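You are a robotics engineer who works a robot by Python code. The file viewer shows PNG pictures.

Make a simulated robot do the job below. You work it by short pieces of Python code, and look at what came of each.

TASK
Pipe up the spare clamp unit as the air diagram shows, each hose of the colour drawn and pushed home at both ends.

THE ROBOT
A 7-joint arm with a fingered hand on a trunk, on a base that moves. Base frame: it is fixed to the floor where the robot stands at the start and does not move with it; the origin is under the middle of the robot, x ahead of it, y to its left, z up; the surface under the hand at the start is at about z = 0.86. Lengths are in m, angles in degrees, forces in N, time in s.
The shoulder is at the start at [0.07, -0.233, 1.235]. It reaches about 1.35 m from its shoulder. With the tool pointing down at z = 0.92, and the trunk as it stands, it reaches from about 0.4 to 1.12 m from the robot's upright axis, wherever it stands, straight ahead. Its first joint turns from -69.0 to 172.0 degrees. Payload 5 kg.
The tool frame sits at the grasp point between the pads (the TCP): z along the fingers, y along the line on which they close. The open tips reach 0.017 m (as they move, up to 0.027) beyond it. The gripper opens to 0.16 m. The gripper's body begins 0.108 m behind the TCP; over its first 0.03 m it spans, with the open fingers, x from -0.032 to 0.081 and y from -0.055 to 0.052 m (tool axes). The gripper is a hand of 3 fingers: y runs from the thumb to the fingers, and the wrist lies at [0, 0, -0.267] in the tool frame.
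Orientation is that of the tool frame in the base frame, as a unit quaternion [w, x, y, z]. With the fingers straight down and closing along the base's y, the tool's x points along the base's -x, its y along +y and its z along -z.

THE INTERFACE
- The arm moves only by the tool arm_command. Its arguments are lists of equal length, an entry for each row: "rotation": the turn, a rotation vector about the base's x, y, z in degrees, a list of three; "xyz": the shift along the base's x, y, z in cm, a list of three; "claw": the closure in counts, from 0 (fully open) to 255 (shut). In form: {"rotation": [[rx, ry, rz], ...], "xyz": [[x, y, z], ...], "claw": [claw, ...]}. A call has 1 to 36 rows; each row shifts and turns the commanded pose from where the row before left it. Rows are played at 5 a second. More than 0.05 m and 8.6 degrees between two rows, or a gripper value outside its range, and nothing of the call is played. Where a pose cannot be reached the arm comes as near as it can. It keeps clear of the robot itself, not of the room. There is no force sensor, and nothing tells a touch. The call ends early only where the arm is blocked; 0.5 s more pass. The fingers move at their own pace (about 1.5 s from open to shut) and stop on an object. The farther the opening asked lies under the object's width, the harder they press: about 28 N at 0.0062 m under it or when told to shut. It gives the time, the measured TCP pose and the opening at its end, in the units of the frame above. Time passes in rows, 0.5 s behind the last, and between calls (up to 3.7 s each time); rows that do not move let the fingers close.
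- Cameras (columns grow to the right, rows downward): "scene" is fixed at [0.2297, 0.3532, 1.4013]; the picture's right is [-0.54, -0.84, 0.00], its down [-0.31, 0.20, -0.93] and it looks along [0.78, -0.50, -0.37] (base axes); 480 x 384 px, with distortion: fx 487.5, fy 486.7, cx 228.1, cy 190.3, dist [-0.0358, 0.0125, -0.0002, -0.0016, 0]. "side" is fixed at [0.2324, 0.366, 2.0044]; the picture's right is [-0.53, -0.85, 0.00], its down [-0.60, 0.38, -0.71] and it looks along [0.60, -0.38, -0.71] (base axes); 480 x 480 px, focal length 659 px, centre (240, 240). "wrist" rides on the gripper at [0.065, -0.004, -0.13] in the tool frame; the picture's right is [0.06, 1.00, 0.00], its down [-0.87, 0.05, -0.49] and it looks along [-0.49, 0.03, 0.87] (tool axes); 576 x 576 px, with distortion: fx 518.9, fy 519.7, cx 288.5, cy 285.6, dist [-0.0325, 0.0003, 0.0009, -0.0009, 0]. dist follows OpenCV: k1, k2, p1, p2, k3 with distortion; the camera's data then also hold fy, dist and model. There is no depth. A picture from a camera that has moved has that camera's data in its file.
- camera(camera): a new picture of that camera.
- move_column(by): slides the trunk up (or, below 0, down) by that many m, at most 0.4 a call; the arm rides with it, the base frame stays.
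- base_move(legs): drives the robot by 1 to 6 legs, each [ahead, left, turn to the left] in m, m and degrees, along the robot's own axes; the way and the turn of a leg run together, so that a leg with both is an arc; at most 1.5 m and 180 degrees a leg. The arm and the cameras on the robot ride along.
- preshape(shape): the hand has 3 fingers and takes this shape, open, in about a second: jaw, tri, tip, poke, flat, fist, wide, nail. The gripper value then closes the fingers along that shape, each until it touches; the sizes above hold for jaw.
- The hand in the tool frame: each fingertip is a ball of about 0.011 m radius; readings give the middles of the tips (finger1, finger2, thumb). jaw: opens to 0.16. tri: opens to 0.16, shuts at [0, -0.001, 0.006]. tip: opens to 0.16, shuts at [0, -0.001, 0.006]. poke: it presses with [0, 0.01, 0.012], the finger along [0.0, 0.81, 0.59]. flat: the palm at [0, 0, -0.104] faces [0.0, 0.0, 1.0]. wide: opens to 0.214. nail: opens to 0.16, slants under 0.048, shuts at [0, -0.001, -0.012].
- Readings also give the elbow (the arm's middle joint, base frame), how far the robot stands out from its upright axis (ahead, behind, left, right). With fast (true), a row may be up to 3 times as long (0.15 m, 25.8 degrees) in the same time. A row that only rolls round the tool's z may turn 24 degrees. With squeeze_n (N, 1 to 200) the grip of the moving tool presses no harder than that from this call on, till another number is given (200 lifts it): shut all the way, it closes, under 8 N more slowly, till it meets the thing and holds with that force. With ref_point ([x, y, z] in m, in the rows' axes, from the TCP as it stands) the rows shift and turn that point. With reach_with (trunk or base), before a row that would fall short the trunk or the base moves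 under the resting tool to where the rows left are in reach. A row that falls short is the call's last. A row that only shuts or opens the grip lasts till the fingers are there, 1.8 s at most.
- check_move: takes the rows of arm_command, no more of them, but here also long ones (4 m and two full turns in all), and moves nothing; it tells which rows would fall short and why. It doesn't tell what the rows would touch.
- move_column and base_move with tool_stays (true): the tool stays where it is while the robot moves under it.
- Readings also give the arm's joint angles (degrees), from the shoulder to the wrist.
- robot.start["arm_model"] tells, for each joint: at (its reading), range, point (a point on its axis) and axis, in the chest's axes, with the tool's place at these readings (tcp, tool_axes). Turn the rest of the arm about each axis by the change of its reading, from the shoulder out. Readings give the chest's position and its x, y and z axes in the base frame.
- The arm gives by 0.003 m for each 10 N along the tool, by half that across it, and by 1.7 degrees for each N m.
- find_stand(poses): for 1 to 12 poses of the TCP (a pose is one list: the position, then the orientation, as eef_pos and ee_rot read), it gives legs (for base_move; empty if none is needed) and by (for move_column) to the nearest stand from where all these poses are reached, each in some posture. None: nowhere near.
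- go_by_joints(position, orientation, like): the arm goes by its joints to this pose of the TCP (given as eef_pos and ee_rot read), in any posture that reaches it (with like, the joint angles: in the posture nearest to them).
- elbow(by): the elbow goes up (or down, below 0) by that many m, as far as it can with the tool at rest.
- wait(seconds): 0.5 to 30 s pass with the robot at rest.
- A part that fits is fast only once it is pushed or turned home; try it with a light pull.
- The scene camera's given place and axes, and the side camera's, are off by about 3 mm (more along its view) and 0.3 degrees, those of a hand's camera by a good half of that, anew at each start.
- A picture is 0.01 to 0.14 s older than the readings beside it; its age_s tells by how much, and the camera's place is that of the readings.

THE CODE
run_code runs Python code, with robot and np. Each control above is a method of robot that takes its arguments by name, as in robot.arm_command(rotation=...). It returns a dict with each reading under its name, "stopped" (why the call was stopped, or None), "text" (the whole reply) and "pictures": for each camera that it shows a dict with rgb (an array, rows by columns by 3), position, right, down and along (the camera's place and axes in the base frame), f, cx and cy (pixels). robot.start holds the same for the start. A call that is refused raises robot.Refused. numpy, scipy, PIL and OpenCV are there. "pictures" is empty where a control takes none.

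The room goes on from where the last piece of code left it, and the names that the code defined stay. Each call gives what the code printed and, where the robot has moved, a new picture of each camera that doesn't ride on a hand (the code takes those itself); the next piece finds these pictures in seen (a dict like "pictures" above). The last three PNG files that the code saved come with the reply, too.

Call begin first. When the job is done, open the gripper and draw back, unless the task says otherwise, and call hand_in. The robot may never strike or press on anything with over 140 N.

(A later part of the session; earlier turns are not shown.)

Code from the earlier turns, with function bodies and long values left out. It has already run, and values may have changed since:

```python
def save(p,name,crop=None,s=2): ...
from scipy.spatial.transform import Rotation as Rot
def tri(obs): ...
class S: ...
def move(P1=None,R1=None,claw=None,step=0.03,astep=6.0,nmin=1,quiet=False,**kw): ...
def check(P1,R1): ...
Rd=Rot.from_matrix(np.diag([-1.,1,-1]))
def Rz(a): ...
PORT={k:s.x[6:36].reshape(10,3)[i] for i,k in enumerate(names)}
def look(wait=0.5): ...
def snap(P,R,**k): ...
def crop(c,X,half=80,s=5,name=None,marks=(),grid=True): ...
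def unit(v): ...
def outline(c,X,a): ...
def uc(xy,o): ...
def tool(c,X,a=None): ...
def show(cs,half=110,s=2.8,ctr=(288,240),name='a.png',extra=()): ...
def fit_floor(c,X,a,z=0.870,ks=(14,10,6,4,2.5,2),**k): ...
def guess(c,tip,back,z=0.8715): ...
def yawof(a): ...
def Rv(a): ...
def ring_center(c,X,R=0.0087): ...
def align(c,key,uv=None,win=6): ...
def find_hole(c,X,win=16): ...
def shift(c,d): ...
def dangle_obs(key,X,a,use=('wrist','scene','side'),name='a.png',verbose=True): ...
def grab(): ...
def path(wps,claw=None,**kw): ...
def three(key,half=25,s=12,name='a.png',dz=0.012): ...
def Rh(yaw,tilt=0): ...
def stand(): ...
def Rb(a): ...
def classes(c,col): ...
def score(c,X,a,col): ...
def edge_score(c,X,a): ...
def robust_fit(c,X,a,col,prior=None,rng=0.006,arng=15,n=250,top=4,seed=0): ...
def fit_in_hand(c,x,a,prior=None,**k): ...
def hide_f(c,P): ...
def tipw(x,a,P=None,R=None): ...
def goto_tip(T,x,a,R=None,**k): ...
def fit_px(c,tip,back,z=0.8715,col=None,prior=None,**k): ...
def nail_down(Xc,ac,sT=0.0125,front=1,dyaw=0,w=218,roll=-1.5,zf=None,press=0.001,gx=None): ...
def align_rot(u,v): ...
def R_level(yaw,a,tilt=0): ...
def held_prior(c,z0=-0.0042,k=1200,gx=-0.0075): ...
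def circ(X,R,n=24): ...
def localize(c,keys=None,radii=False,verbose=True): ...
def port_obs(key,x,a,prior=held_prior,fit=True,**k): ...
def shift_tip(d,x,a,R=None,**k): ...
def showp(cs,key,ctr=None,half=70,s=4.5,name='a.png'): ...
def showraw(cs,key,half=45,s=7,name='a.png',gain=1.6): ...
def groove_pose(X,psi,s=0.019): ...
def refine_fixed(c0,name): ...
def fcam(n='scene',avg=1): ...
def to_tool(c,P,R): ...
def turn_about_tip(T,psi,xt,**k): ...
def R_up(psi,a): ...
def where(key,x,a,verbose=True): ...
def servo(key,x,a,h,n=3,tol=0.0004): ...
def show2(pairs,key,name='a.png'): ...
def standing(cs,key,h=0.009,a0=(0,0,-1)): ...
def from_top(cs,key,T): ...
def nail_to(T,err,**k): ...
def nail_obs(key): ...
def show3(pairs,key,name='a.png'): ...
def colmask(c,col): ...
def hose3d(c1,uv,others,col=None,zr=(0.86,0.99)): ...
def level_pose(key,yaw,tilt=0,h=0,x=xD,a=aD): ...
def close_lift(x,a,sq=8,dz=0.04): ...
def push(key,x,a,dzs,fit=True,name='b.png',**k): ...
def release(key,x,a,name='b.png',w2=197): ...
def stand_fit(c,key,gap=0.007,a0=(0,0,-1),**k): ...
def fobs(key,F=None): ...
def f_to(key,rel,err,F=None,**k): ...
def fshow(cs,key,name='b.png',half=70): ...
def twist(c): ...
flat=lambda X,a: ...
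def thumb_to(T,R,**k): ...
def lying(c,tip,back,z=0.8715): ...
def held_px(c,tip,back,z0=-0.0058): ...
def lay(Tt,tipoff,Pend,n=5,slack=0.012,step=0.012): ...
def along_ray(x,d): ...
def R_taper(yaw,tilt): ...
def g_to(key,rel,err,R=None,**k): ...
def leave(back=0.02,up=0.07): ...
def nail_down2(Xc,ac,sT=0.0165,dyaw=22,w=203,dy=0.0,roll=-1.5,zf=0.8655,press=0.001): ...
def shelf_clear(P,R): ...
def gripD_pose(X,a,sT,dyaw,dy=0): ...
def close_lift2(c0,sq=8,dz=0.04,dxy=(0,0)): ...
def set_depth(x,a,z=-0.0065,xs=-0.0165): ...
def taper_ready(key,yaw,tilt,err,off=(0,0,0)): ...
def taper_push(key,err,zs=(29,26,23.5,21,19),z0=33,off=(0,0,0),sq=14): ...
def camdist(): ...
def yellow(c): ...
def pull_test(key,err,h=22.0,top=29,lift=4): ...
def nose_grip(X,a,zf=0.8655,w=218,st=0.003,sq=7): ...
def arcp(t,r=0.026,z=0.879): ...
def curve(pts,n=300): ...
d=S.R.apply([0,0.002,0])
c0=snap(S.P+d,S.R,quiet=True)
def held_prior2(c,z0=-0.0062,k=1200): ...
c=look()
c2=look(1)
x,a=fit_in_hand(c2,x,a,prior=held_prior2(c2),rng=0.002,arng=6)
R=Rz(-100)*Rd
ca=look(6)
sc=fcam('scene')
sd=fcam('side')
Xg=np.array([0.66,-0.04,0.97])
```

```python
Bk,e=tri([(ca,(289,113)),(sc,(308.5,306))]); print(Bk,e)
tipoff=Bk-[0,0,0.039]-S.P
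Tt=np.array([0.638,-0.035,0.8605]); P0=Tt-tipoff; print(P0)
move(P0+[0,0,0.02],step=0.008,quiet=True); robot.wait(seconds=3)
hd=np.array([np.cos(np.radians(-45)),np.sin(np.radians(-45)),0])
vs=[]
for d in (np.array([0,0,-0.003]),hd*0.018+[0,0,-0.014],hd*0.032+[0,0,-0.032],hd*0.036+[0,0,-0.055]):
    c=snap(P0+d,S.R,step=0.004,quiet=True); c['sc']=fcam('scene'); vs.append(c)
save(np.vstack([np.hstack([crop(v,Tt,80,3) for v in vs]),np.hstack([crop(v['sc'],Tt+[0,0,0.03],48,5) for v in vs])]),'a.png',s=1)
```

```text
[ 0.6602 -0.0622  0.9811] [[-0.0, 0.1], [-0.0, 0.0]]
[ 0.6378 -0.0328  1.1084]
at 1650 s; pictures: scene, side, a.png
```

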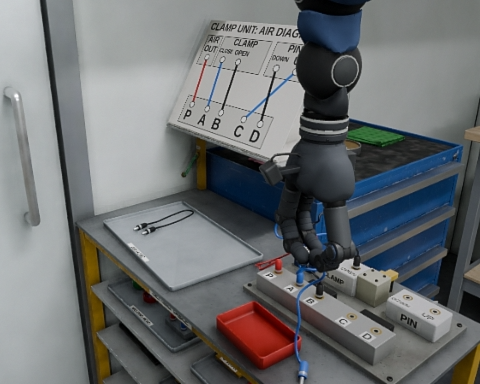

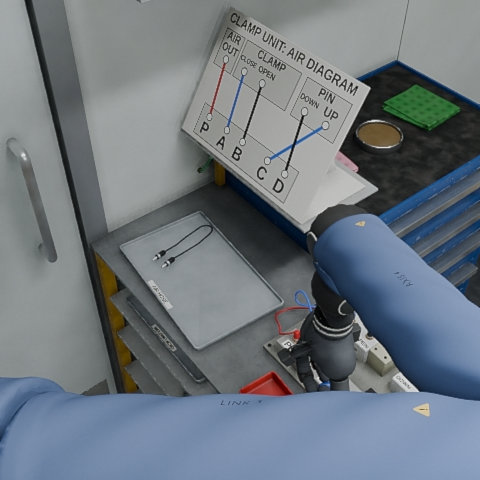

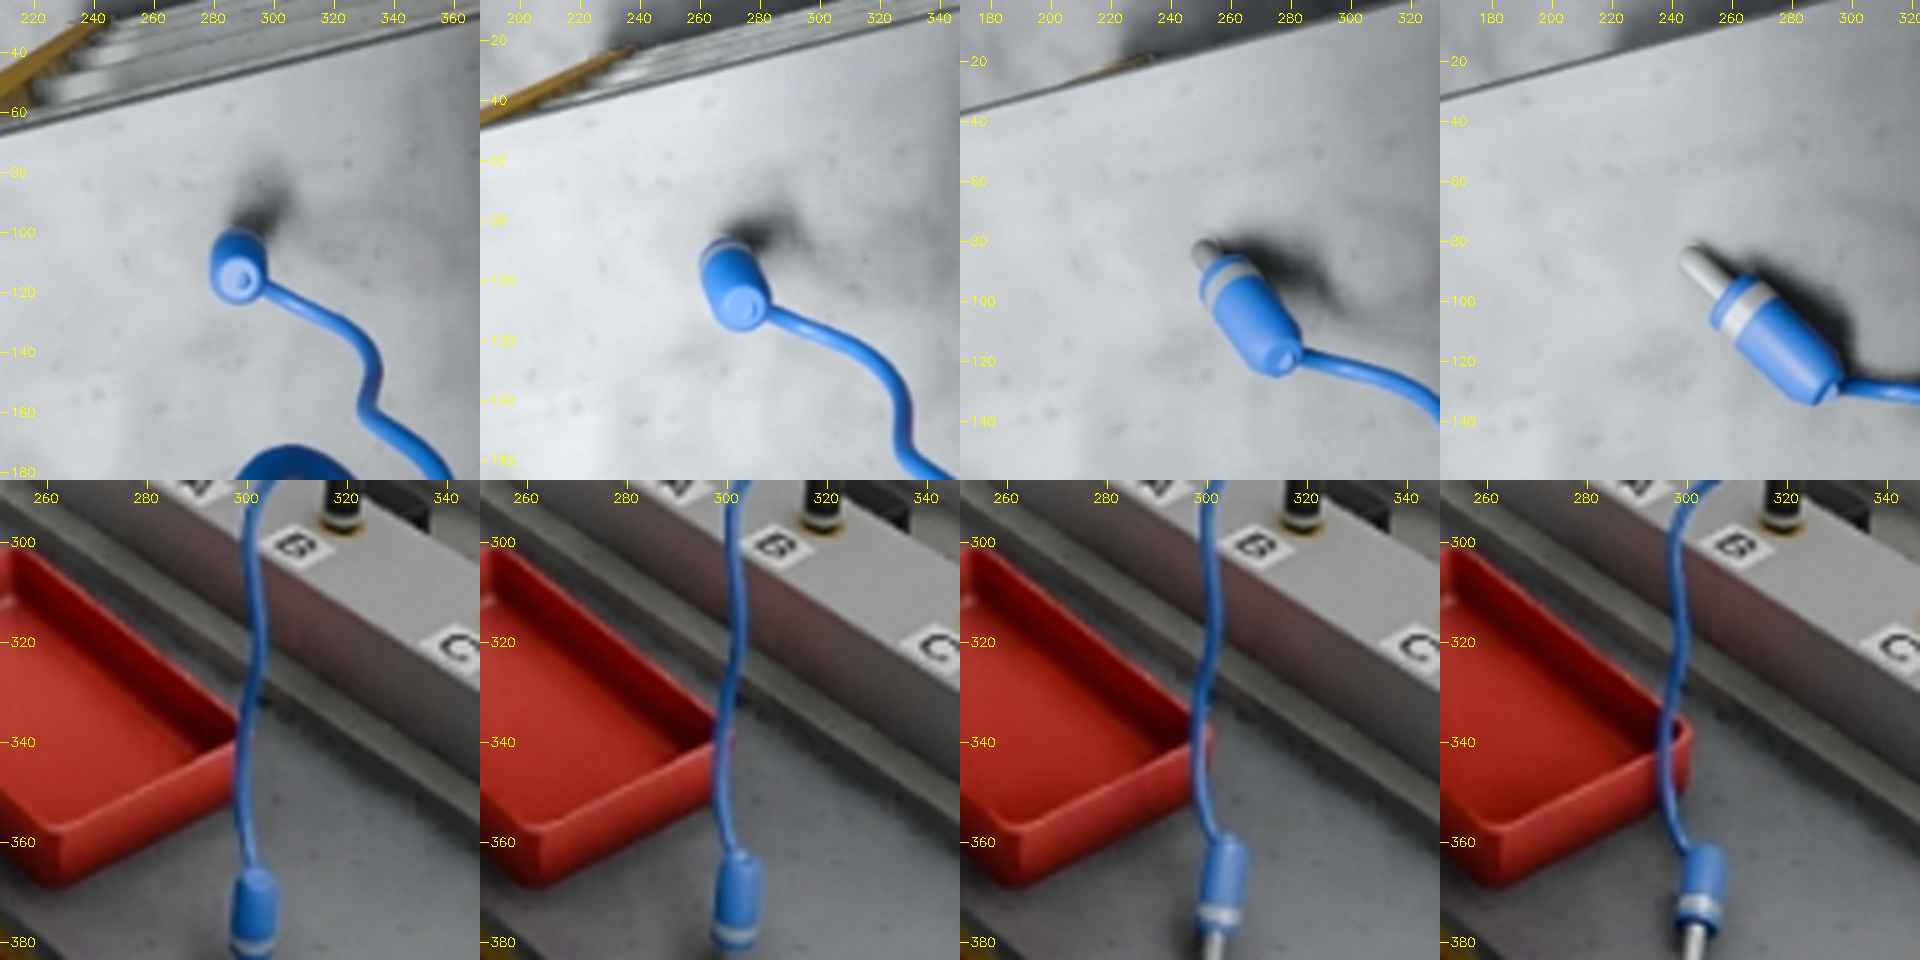

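```python
move(S.P+[0.003,-0.012,-0.016],step=0.004,quiet=True); c0=look()
x,a=fit_in_hand(c0,x,a,prior=held_prior2(c0),rng=0.002,arng=6)
Pl,Rl=level_pose('C',-30,np.degrees(np.arcsin(a[2])),0.06,x,a); print(Pl,Rl.apply(a)); print(check(Pl,Rl))
```

```text
plug world [ 0.6622 -0.098   1.0425] [-0.2954 -0.9501 -0.1   ] tool [-0.0248  0.0011 -0.0045] [-0.9874 -0.1243  0.0978] score 4.74
[ 0.6847 -0.177   1.0046] [ 0.  0. -1.]
every row is in reach
fingertips at the last pose, as now bent (base frame): [[0.673, -0.175, 1.021], [0.662, -0.189, 0.994], [0.676, -0.164, 1.005]]
at 1653 s; pictures: scene, side
```

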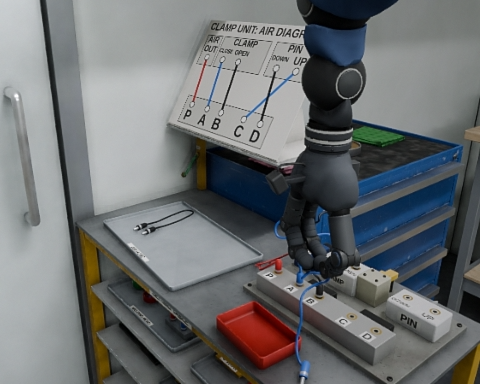

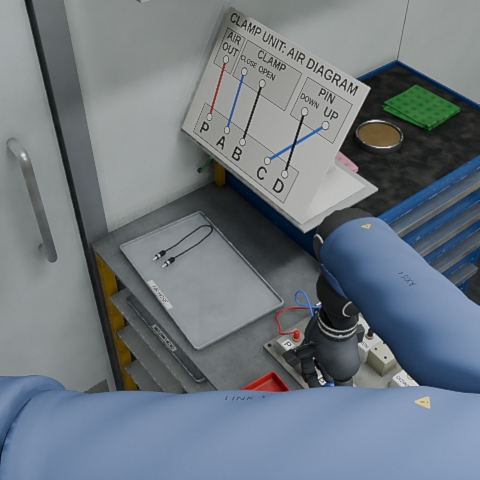

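```python
from scipy.spatial.transform import Slerp
Pa,Ra=S.P.copy(),S.R; sl=Slerp([0,1],Rot.concatenate([Ra,Rl]))
for t in (0.35,0.6,0.8,0.9,1.0):
    move(Pa+(Pl-Pa)*t+np.array([0,0,0.012*np.sin(np.pi*t)]),sl(t),step=0.012,astep=5,quiet=True)
    d,el=camdist(); print(t,d,el,S.last['joint angles'])
    if d<0.085: break
c=look(); crop(c,(288,288),288,1.7,name='a.png');
```

```text
0.35 0.153 [0.1956 0.1656 1.4856] [101.9, 63.3, -118.4, 113.0, -47.0, 19.9, 96.6]
0.6 0.084 [0.1604 0.2248 1.4224] [88.1, 70.8, -112.4, 109.5, -24.2, 27.2, 113.1]
at 1657 s; pictures: scene, side, a.png
```

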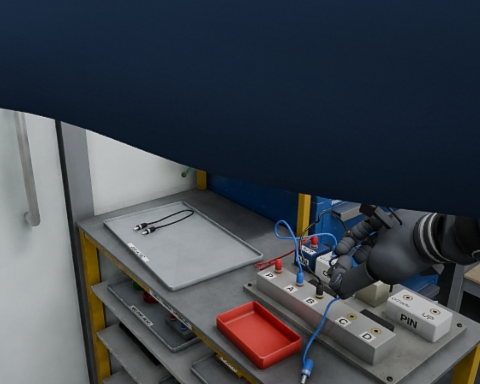

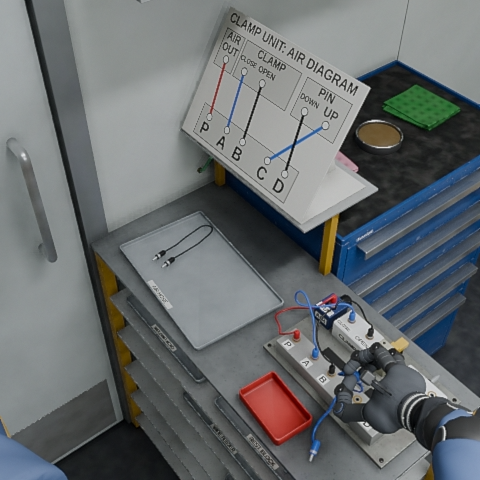

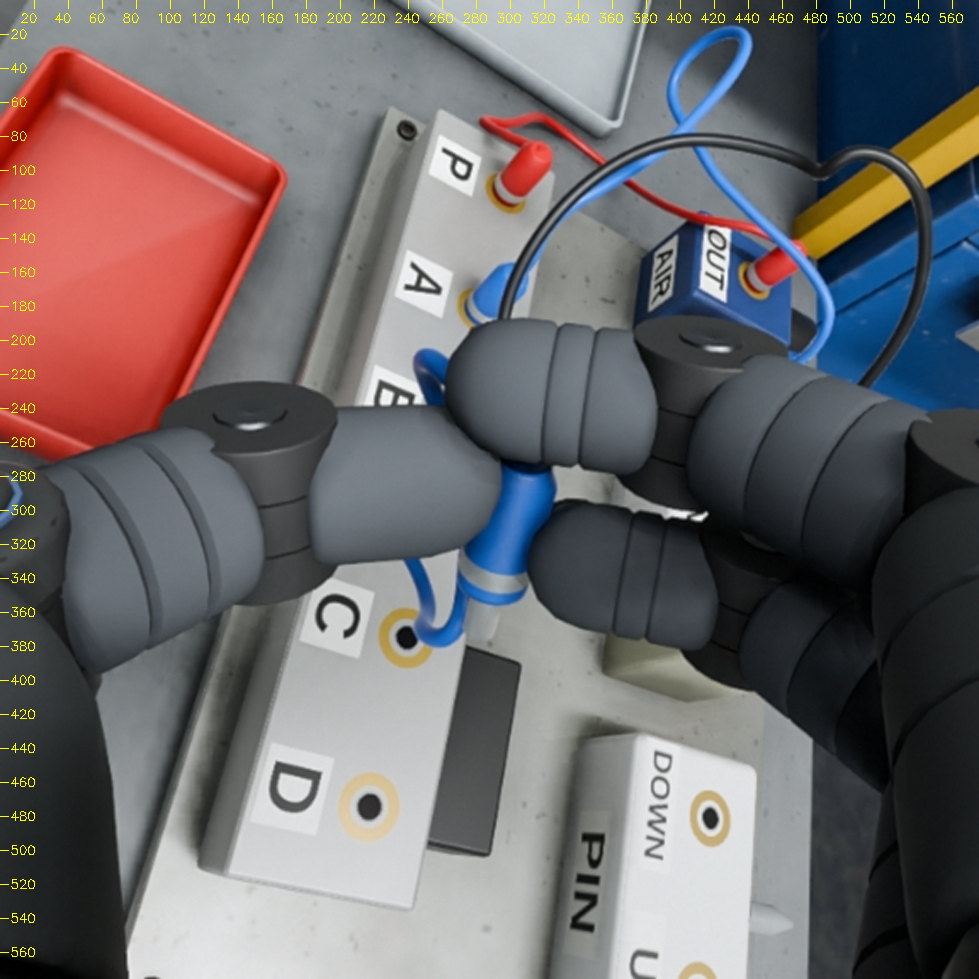

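```python
r=S.last; st=stand(); print(st, r['stands out'], r['trunk travel left (down, up)'])
sh=np.array([st[0],st[1],st[3]])+Rz(st[2]).apply([0.0653,-0.228,0]); el=np.array(r['elbow']); W=S.P+S.R.apply([0,0,-0.267])
L1=np.linalg.norm(el-sh); L2=np.linalg.norm(el-W); print(sh,L1,L2)
cp=np.array([0.2297,0.3532,1.4013])
def swiv(sh,W,el):
    u=unit(W-sh); e1=unit(np.array([0,0,1.])-u*u[2]); e2=np.cross(u,e1); d=el-sh; return np.degrees(np.arctan2(d@e2,d@e1))
def elb(sh,W,ph):
    D=np.linalg.norm(W-sh); u=unit(W-sh); e1=unit(np.array([0,0,1.])-u*u[2]); e2=np.cross(u,e1); t=(L1**2-L2**2+D*D)/(2*D); rr=np.sqrt(max(L1**2-t*t,0))
    return sh+t*u+rr*(np.cos(np.radians(ph))*e1+np.sin(np.radians(ph))*e2)
def dseg(a_,b_): t=np.clip((cp-a_)@(b_-a_)/((b_-a_)@(b_-a_)),0,1); return np.linalg.norm(a_+t*(b_-a_)-cp)
ph=swiv(sh,W,el); print('swivel',ph)
for db in [(0,0),(0.1,0),(0,-0.1),(0.1,-0.08),(0.15,-0.1),(0.05,-0.12)]:
    s2=sh+[db[0],db[1],0]; out=[]
    for key,yaw in (('C',-30),('D',-30),('UP',-15)):
        P,R=level_pose(key,yaw,4,0.03,x,a); W2=P+R.apply([0,0,-0.267])
        out.append([round(dseg(s2,elb(s2,W2,p)),3) for p in (ph*0.8,ph,ph*1.15,ph*1.3)])
    print(db,np.array(out).tolist())
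```

```text
(0.8746, 0.5756, -84.7, 1.4442) [0.774, 0.28, 0.28, 0.851] [-0.835, 0.105]
[0.6536 0.4895 1.4442] 0.5613059243349785 0.5160474891658235
swivel 70.92594281289554
(0, 0) [[0.115, 0.094, 0.121, 0.167], [0.091, 0.082, 0.119, 0.168], [0.177, 0.16, 0.165, 0.185]]
(0.1, 0) [[0.108, 0.106, 0.152, 0.211], [0.088, 0.101, 0.153, 0.212], [0.216, 0.203, 0.212, 0.235]]
(0, -0.1) [[0.149, 0.113, 0.124, 0.161], [0.122, 0.094, 0.117, 0.161], [0.2, 0.172, 0.169, 0.185]]
(0.1, -0.08) [[0.119, 0.106, 0.149, 0.209], [0.097, 0.098, 0.149, 0.21], [0.216, 0.194, 0.201, 0.226]]
(0.15, -0.1) [[0.108, 0.111, 0.167, 0.234], [0.09, 0.108, 0.168, 0.235], [0.23, 0.209, 0.219, 0.247]]
(0.05, -0.12) [[0.141, 0.111, 0.136, 0.184], [0.115, 0.096, 0.132, 0.185], [0.214, 0.185, 0.185, 0.205]]
at 1657 s; pictures: none, as the robot has not moved
```

```python
for db in [(0,0,-0.1),(0,0,-0.18),(0.08,0,-0.15),(0,0,0.1)]:
    s2=sh+db; out=[]
    for key,yaw in (('C',-30),('D',-30),('UP',-15)):
        P,R=level_pose(key,yaw,4,0.03,x,a); W2=P+R.apply([0,0,-0.267])
        out.append([round(dseg(s2,elb(s2,W2,p)),3) for p in (ph*0.8,ph,ph*1.15,ph*1.3)]+[round(np.linalg.norm(W2-s2),2)])
    print(db,np.array(out).tolist(), round(dseg(s2,elb(s2,W,ph)),3))
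print([j['range'] for j in robot.start['arm_model']['joints']] if 'joints' in robot.start['arm_model'] else robot.start['arm_model'])
```

```text
(0, 0, -0.1) [[0.112, 0.126, 0.168, 0.219, 0.67], [0.092, 0.12, 0.168, 0.22, 0.69], [0.172, 0.173, 0.193, 0.224, 0.85]] 0.067
(0, 0, -0.18) [[0.12, 0.159, 0.21, 0.264, 0.63], [0.105, 0.156, 0.211, 0.266, 0.65], [0.18, 0.197, 0.228, 0.265, 0.82]] 0.08
(0.08, 0, -0.15) [[0.103, 0.149, 0.209, 0.273, 0.67], [0.09, 0.149, 0.212, 0.275, 0.7], [0.196, 0.207, 0.236, 0.275, 0.87]] 0.059
(0, 0, 0.1) [[0.133, 0.084, 0.087, 0.124, 0.79], [0.11, 0.065, 0.08, 0.124, 0.81], [0.199, 0.172, 0.165, 0.171, 0.95]] 0.12
{'at': [136.32, 40.26, -114.06, 114.06, -83.7, 34.05, 68.21], 'range': [[-66.0, 170.0], [-23.0, 147.0], [-147.0, 147.0], [2.0, 144.0], [-84.0, 84.0], [-115.0, 115.0], [-172.0, 172.0]], 'point': [[0.0653, -0.1404, 0.0014], [0.0653, -0.2283, 0.0017], [0.1537, -0.3368, 0.0954], [0.3865, -0.5637, 0.3197], [0.5964, -0.1937, 0.301], [0.6459, -0.2138, 0.2234], [0.6463, -0.2142, 0.1684]], 'axis': [[0.0, -1.0, 0.004], [0.7258, -0.0027, -0.6879], [0.5249, -0.6441, 0.5564], [-0.4814, 0.3144, 0.8181], [0.7655, -0.3038, 0.5672], [0.3714, 0.9285, -0.004], [0.0068, -0.007, -1.0]], 'slides': [False, False, False, False, False, False, False], 'tcp': [0.6478, -0.2157, -0.0433], 'tool_axes': [[-1.0, 0.0002, -0.0068], [0.0003, 1.0, -0.007], [0.0068, -0.007, -1.0]]}
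at 1657 s; pictures: none, as the robot has not moved
```

```python
for t in (0.7,0.8,0.9,1.0):
    move(Pa+(Pl-Pa)*t+np.array([0,0,0.012*np.sin(np.pi*t)]),sl(t),step=0.008,astep=3,quiet=True)
    d,el=camdist(); print(t,d,el,S.last['joint angles'])
    if d<0.07: break
c,x,a,e=port_obs('C',x,a,prior=lambda c:held_prior2(c,-0.0066))
save(np.hstack([crop(c,(288,288),288,1.6)[:920,:920],crop(c,(285,370),92,5,marks=outline(c,*c['fit'])+[PORT['C']])]),'a.png',s=1)
```

```text
0.7 0.065 [0.1531 0.244  1.4044] [83.0, 72.3, -112.4, 109.0, -11.6, 27.7, 122.0]
plug world [ 0.6625 -0.1555  1.0078] [-0.3508 -0.2458 -0.9036] tool [-0.0241  0.0007 -0.0046] [-0.9786 -0.1507  0.1399] score 4.72
localize ['A', 'C', 'D', 'DOWN', 'OUT', 'P'] d mm [-2.  -1.3 -0.4] rot [-0.09 -0.06 -0.1 ] res 0.04 
tip-hole mm [-20.7  16.8  88.2] axis [-0.3503 -0.2465 -0.9036]
at 1660 s; pictures: scene, side, a.png
```

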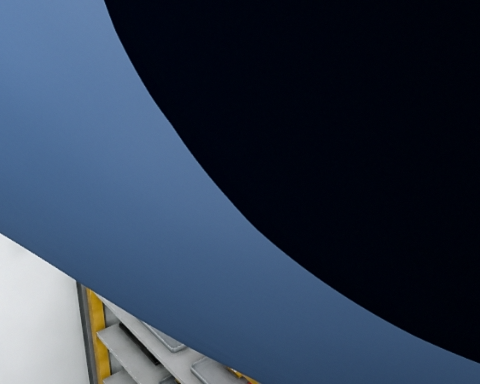

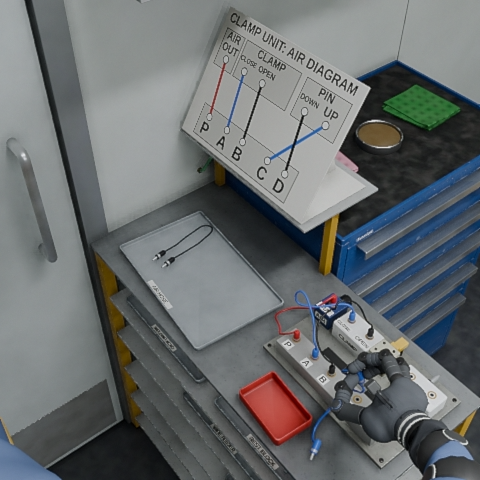

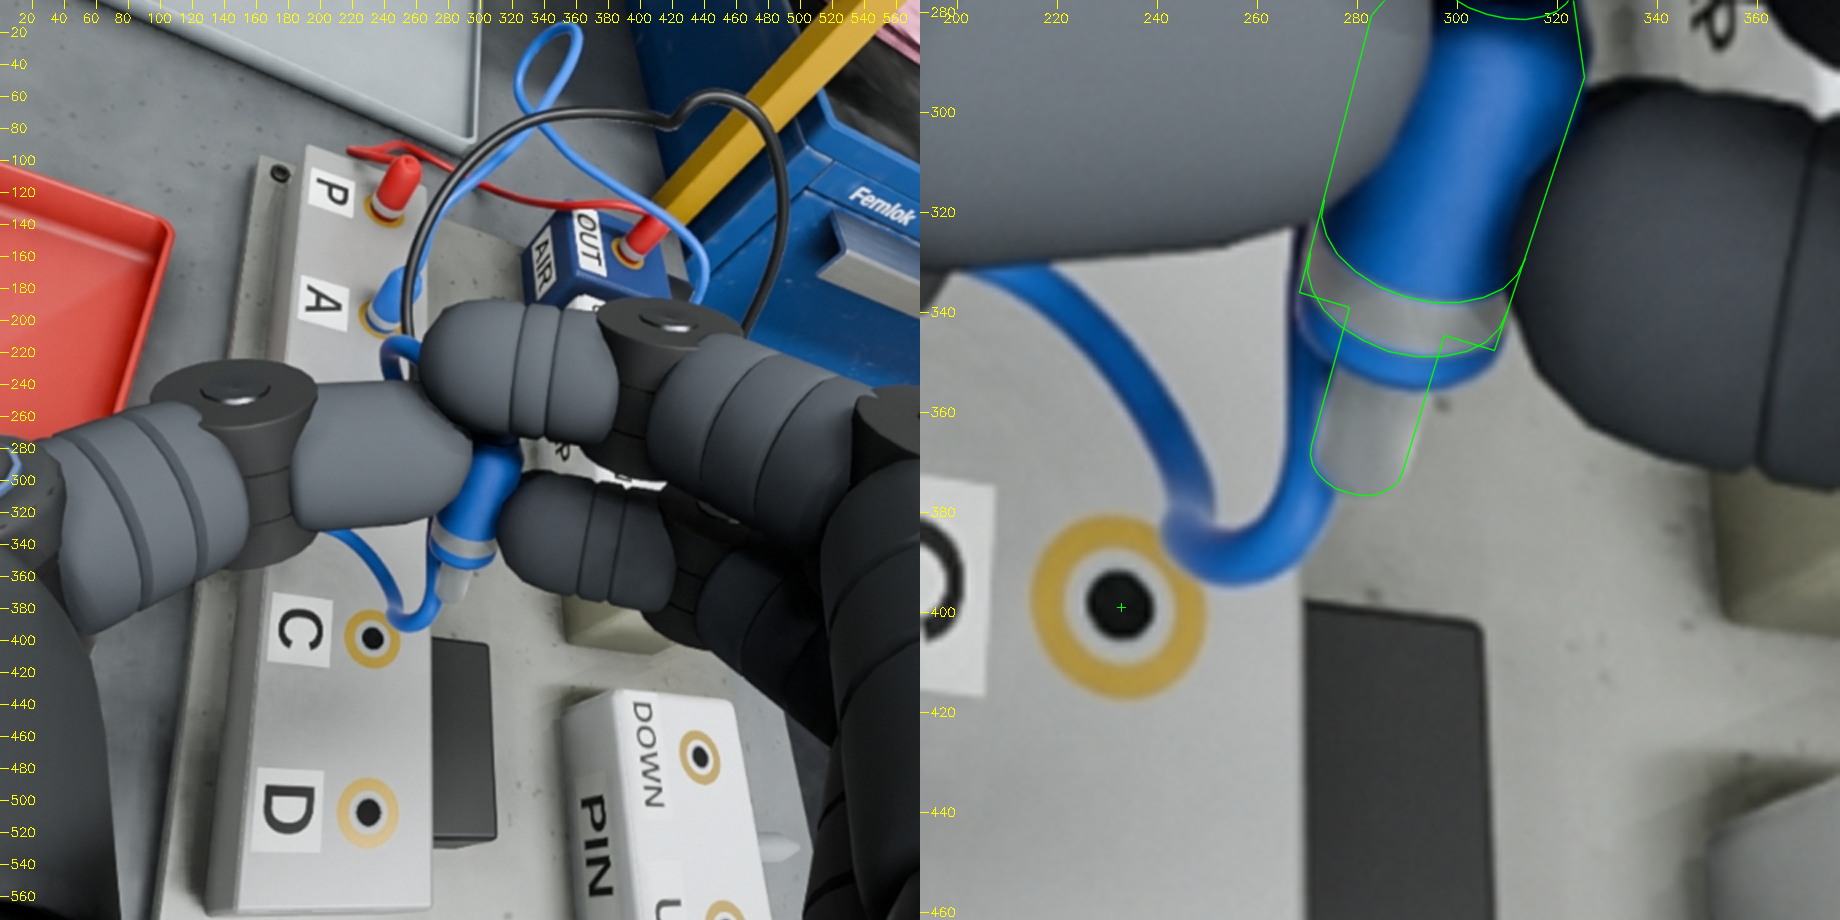

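```python
Pl,Rl=level_pose('C',-8,np.degrees(np.arcsin(a[2])),0.06,x,a); print(check(Pl,Rl))
Pa,Ra=S.P.copy(),S.R
Rm=Rz(18)*Ra; move(Pa+[0.005,-0.01,0],Rm,astep=3,quiet=True); print(camdist())
Pa,Ra=S.P.copy(),S.R; sl=Slerp([0,1],Rot.concatenate([Ra,Rl]))
for t in (0.33,0.66,1.0):
    move(Pa+(Pl-Pa)*t,sl(t),step=0.008,astep=3,quiet=True)
    d,el=camdist(); print(t,d,el,S.last['joint angles'])
    if d<0.07: break
c,x,a,e=port_obs('C',x,a,prior=lambda c:held_prior2(c,-0.0066))
save(np.hstack([crop(c,(288,288),288,1.6)[:920,:920],crop(c,(285,370),92,5,marks=outline(c,*c['fit'])+[PORT['C']])]),'a.png',s=1)
```

```text
every row is in reach
fingertips at the last pose, as now bent (base frame): [[0.674, -0.175, 1.021], [0.667, -0.193, 0.993], [0.672, -0.164, 1.004]]
(np.float64(0.127), array([0.1903, 0.1745, 1.4136]))
0.33 0.114 [0.1831 0.1877 1.3851] [80.3, 65.9, -110.8, 97.5, -12.2, 47.2, 121.2]
0.66 0.102 [0.1797 0.209  1.3566] [72.1, 66.9, -105.5, 97.0, -3.0, 46.8, 131.7]
1.0 0.101 [0.1744 0.2236 1.3242] [63.4, 67.3, -100.1, 96.8, 7.1, 44.9, 142.2]
plug world [ 0.6764 -0.1792  0.981 ] [-0.006   0.0027 -1.    ] tool [-0.0239  0.0007 -0.0047] [-0.9794 -0.1549  0.1297] score 4.39
localize ['B', 'C', 'P'] d mm [-2.  -1.  -0.3] rot [-0.03 -0.   -0.29] res 0.01 
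tip-hole mm [-2.5 -3.6 60. ] axis [-0.006   0.0023 -1.    ]
at 1666 s; pictures: scene, side, a.png
```

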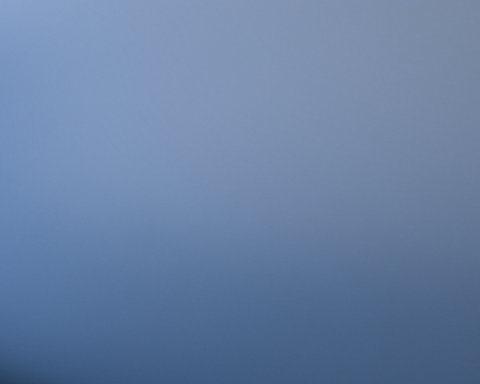

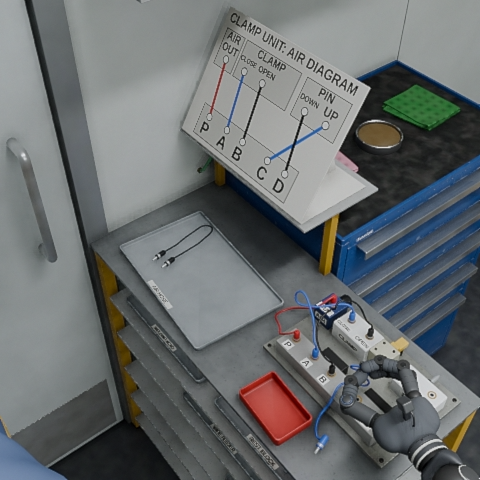

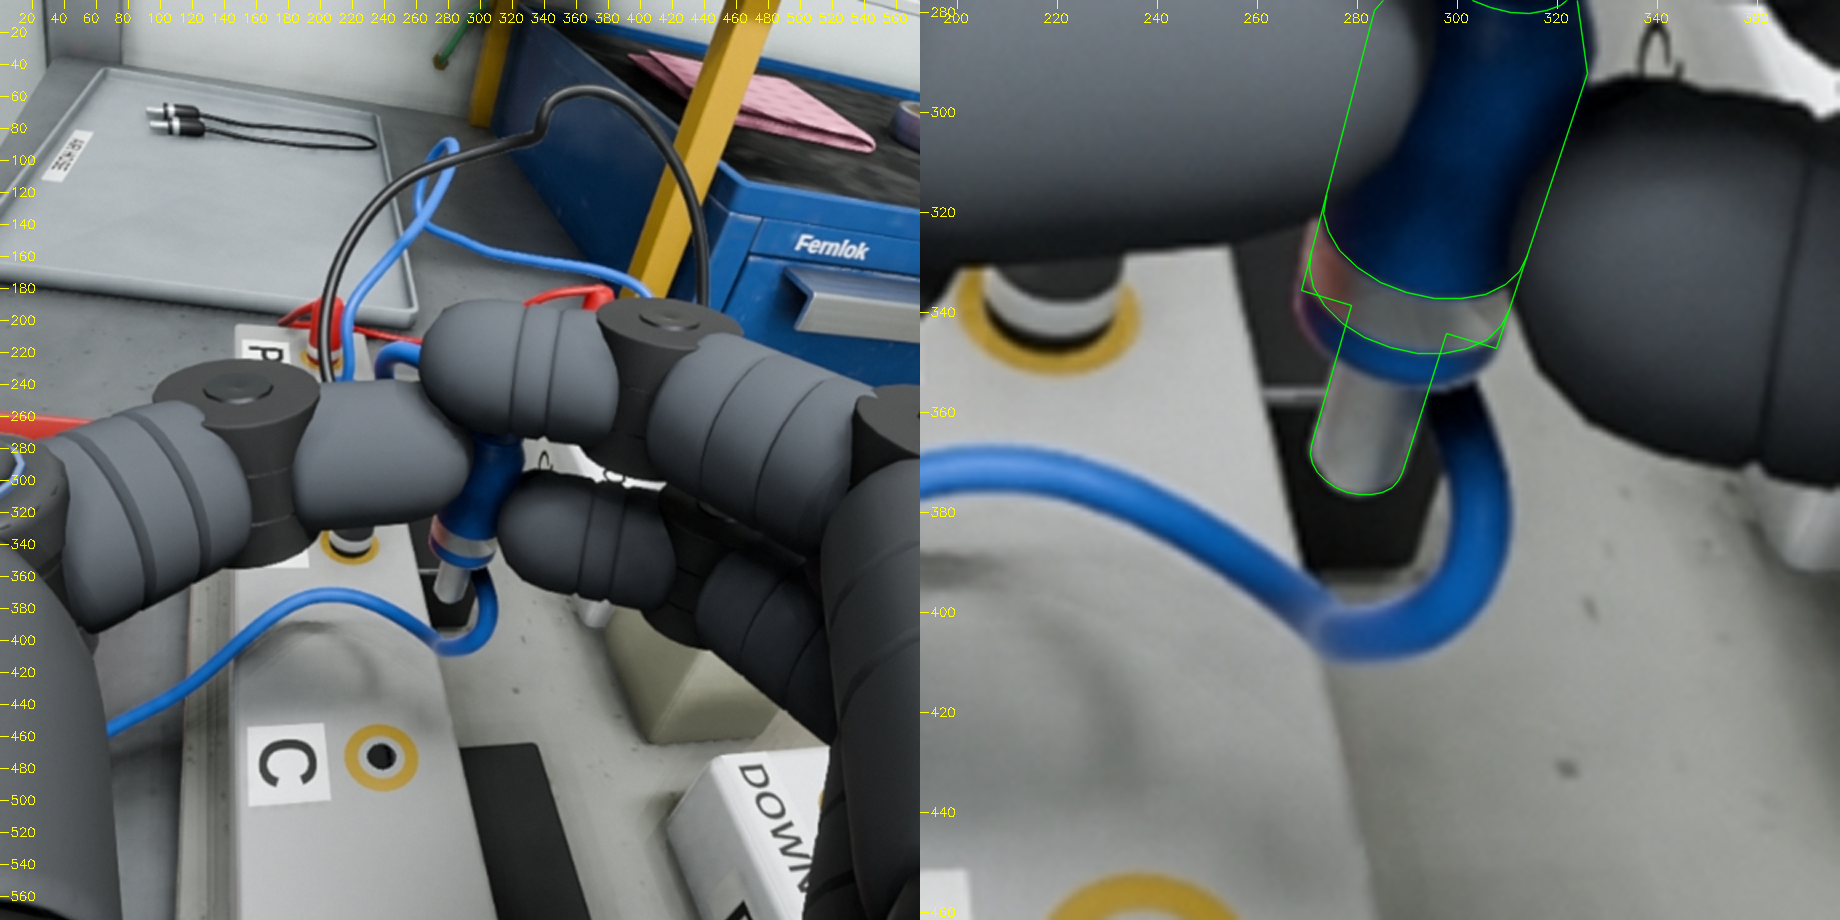

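```python
move(S.P-np.array([e[0],e[1],0.025]),step=0.006,quiet=True)
c1,x,a,e=port_obs('C',x,a,prior=lambda c:held_prior2(c,-0.0066))
move(S.P-np.array([e[0],e[1],e[2]-0.015]),step=0.005,quiet=True)
c2,x,a,e=port_obs('C',x,a,prior=lambda c:held_prior2(c,-0.0066))
print(camdist())
save(np.hstack([crop(v,(270,380),115,4,marks=outline(v,*v['fit'])+[PORT['C']]) for v in (c1,c2)]),'a.png',s=1)
```

```text
plug world [ 0.6786 -0.1761  0.9554] [-0.0066  0.0079 -0.9999] tool [-0.0241  0.0008 -0.0044] [-0.9786 -0.1566  0.1335] score 4.43
localize ['C', 'OUT', 'P'] d mm [-1.6 -1.7 -0.5] rot [-0.04  0.04 -0.12] res 0.01 
tip-hole mm [ 0.  -0.8 34.2] axis [-0.0074  0.0072 -0.9999]
plug world [ 0.6785 -0.1756  0.9367] [-0.0037  0.0034 -1.    ] tool [-0.0241  0.0009 -0.0043] [-0.9788 -0.1525  0.1364] score 4.48
localize ['A', 'C', 'D', 'OUT', 'P'] d mm [-1.9 -1.4 -0.6] rot [ 0.   -0.02 -0.19] res 0.03 
tip-hole mm [-0.2 -0.1 15.4] axis [-0.0033  0.0035 -1.    ]
(np.float64(0.12), array([0.1849, 0.2186, 1.2966]))
at 1670 s; pictures: scene, side, a.png
```

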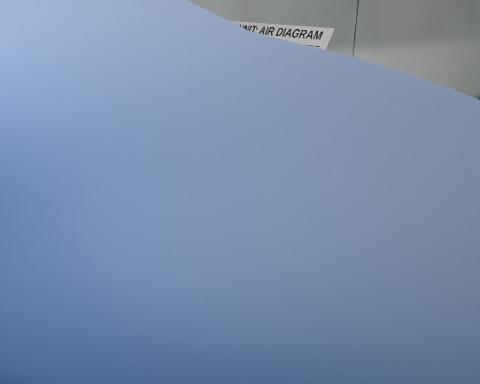

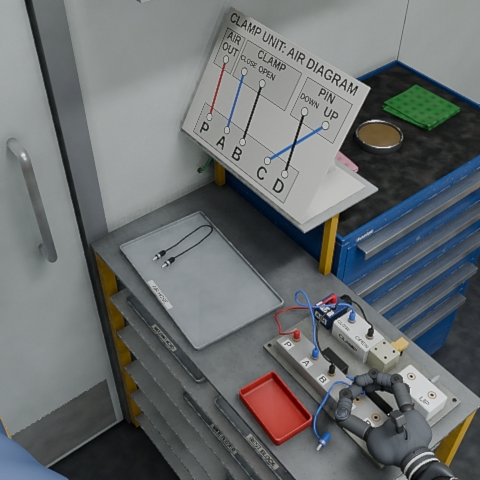

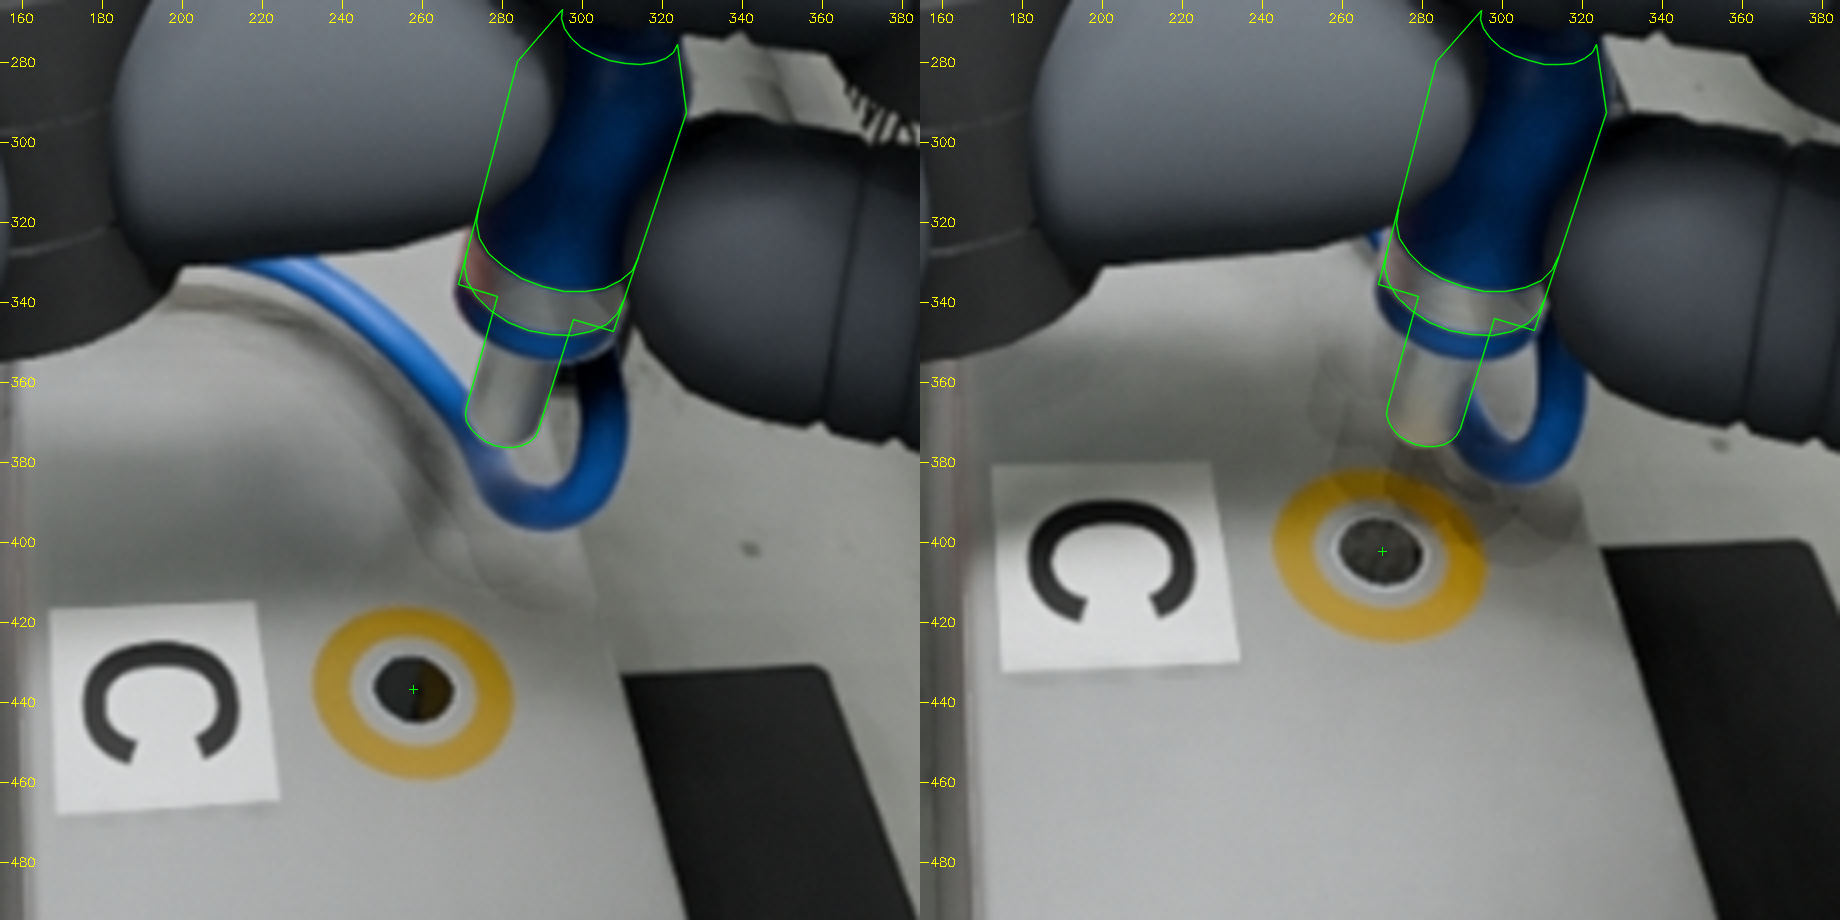

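```python
x=set_depth(x,a,z=-0.0062)
c,e=servo('C',x,a,0.002,n=2)
cs=push('C',x,a,[0,.002,.002,.002])
```

```text
depth shift mm -1.1
localize ['A', 'C', 'D', 'OUT', 'P'] d mm [-1.9 -1.3 -0.6] rot [-0.03 -0.03 -0.19] res 0.03 
  tip-hole mm [-1.   0.1 16.2] axis [-0.0031  0.0029 -1.    ] tips [ 0.0148  0.003  -0.0128 -0.0146  0.0172 -0.0127 -0.0006 -0.0097 -0.0134]
localize ['A', 'C', 'CLOSE', 'D', 'OUT', 'P'] d mm [-2.1 -1.  -0.9] rot [-0.01 -0.08 -0.3 ] res 0.02 
  tip-hole mm [-0.1  0.5  1.8] axis [-0.0029  0.0026 -1.    ] tips [ 0.0145  0.0015 -0.0137 -0.0146  0.0172 -0.0127 -0.0006 -0.0097 -0.0134]
localize ['A', 'C', 'CLOSE', 'D', 'OUT', 'P'] d mm [-2.1 -0.8 -1. ] rot [-0.01 -0.06 -0.24] res 0.03 
  tip-hole mm [-0.1  0.6  1.8] axis [-0.0031  0.0025 -1.    ] tips [ 0.0145  0.0015 -0.0137 -0.0146  0.0172 -0.0127 -0.0006 -0.0097 -0.0134]
rigid tip-hole [-0.1  0.5  1.8] lag [-2.8 -3.4 -0.7] rot [ 0.  -0.  -0.4] tips [ 14.5   1.5 -13.7 -14.6  17.2 -12.7  -0.6  -9.7 -13.4] ['A', 'C', 'CLOSE', 'D', 'OUT', 'P']
rigid tip-hole [-0.4 -0.3  0.3] lag [-3.1 -4.2 -0.2] rot [-0.  -0.  -0.4] tips [ 14.5   1.5 -13.7 -14.6  17.2 -12.7   0.4 -10.6 -14.7] ['A', 'C', 'CLOSE', 'D', 'OUT', 'P']
rigid tip-hole [-0.4  0.1 -1.7] lag [-3.1 -3.8 -0.2] rot [-0.   0.  -0.4] tips [ 14.7   1.3 -13.1 -14.8  18.1 -12.3  -0.6  -8.2 -13.8] ['A', 'C', 'CLOSE', 'D', 'OUT', 'P']
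rigid tip-hole [-0.6  0.3 -3.4] lag [-3.3 -3.6  0.1] rot [-0.1  0.  -0.4] tips [ 14.7   1.3 -13.1 -15.2  17.6 -11.7  -0.6  -8.2 -13.8] ['A', 'C', 'CLOSE', 'D', 'OUT', 'P']
at 1683 s; pictures: scene, side, b.png
```

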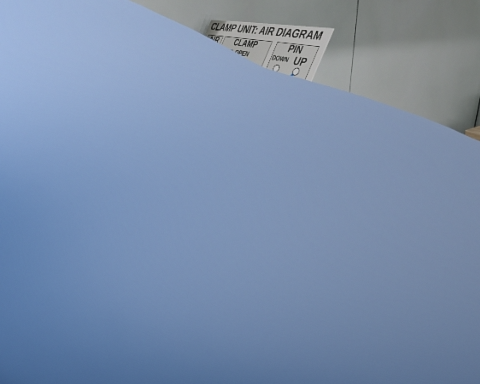

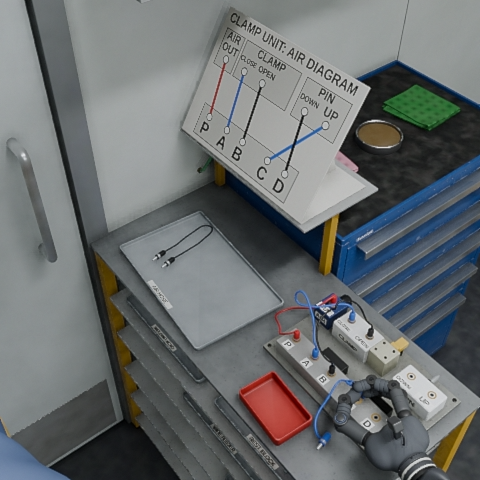

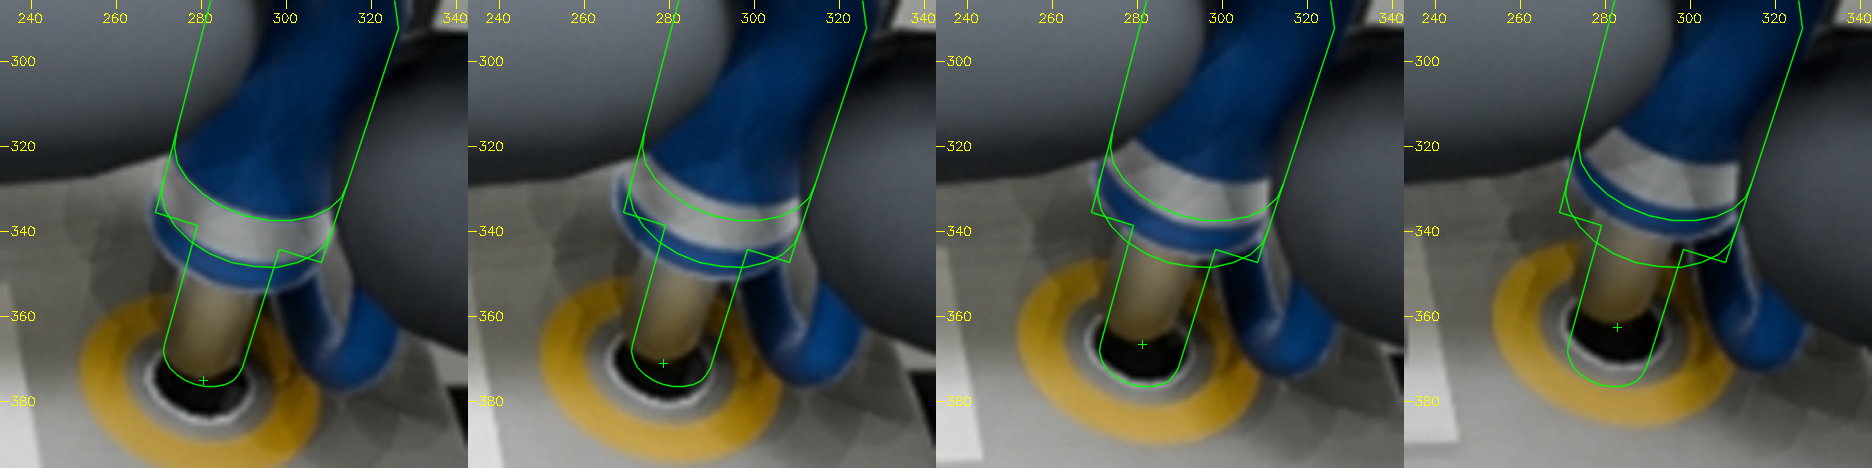

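```python
c=look(); c['ft']=(x,a); c=localize(c,verbose=False)
pz=PORT['C'][2]
x2,a2=fit_in_hand(c,x+np.array([0.0035,0.0005,0.002]),a,prior=lambda X,a_:[((X+0.013*a_)[2]-pz+0.0003)*2000],rng=0.003,arng=8)
X,A=c['fit']; print('tip',(X+0.013*A-PORT['C'])*1e3,A,x2,a2)
move(S.P+[0,0,0.003],step=0.002,quiet=True)
c2=look(); c2['ft']=(x2,a2); c2=localize(c2,verbose=False); X,A=c2['fit']; print('tip',(X+0.013*A-PORT['C'])*1e3,c2['tips'].ravel())
save(np.hstack([crop(v,(290,325),65,7,marks=outline(v,*v['fit'])+[PORT['C']]) for v in (c,c2)]),'a.png',s=1)
```

```text
plug world [ 0.6789 -0.1774  0.9204] [ 0.0411  0.0644 -0.9971] tool [-0.0201  0.0015 -0.0028] [-0.9604 -0.22    0.171 ] score 3.94
tip [ 2.8068  0.5976 -0.2808] [ 0.0411  0.0644 -0.9971] [-0.0201  0.0015 -0.0028] [-0.9604 -0.22    0.171 ]
tip [2.7876 0.5844 1.4889] [ 0.0147  0.0013 -0.0131 -0.0152  0.0176 -0.0117 -0.0006 -0.0082 -0.0138]
at 1685 s; pictures: scene, side, a.png
```

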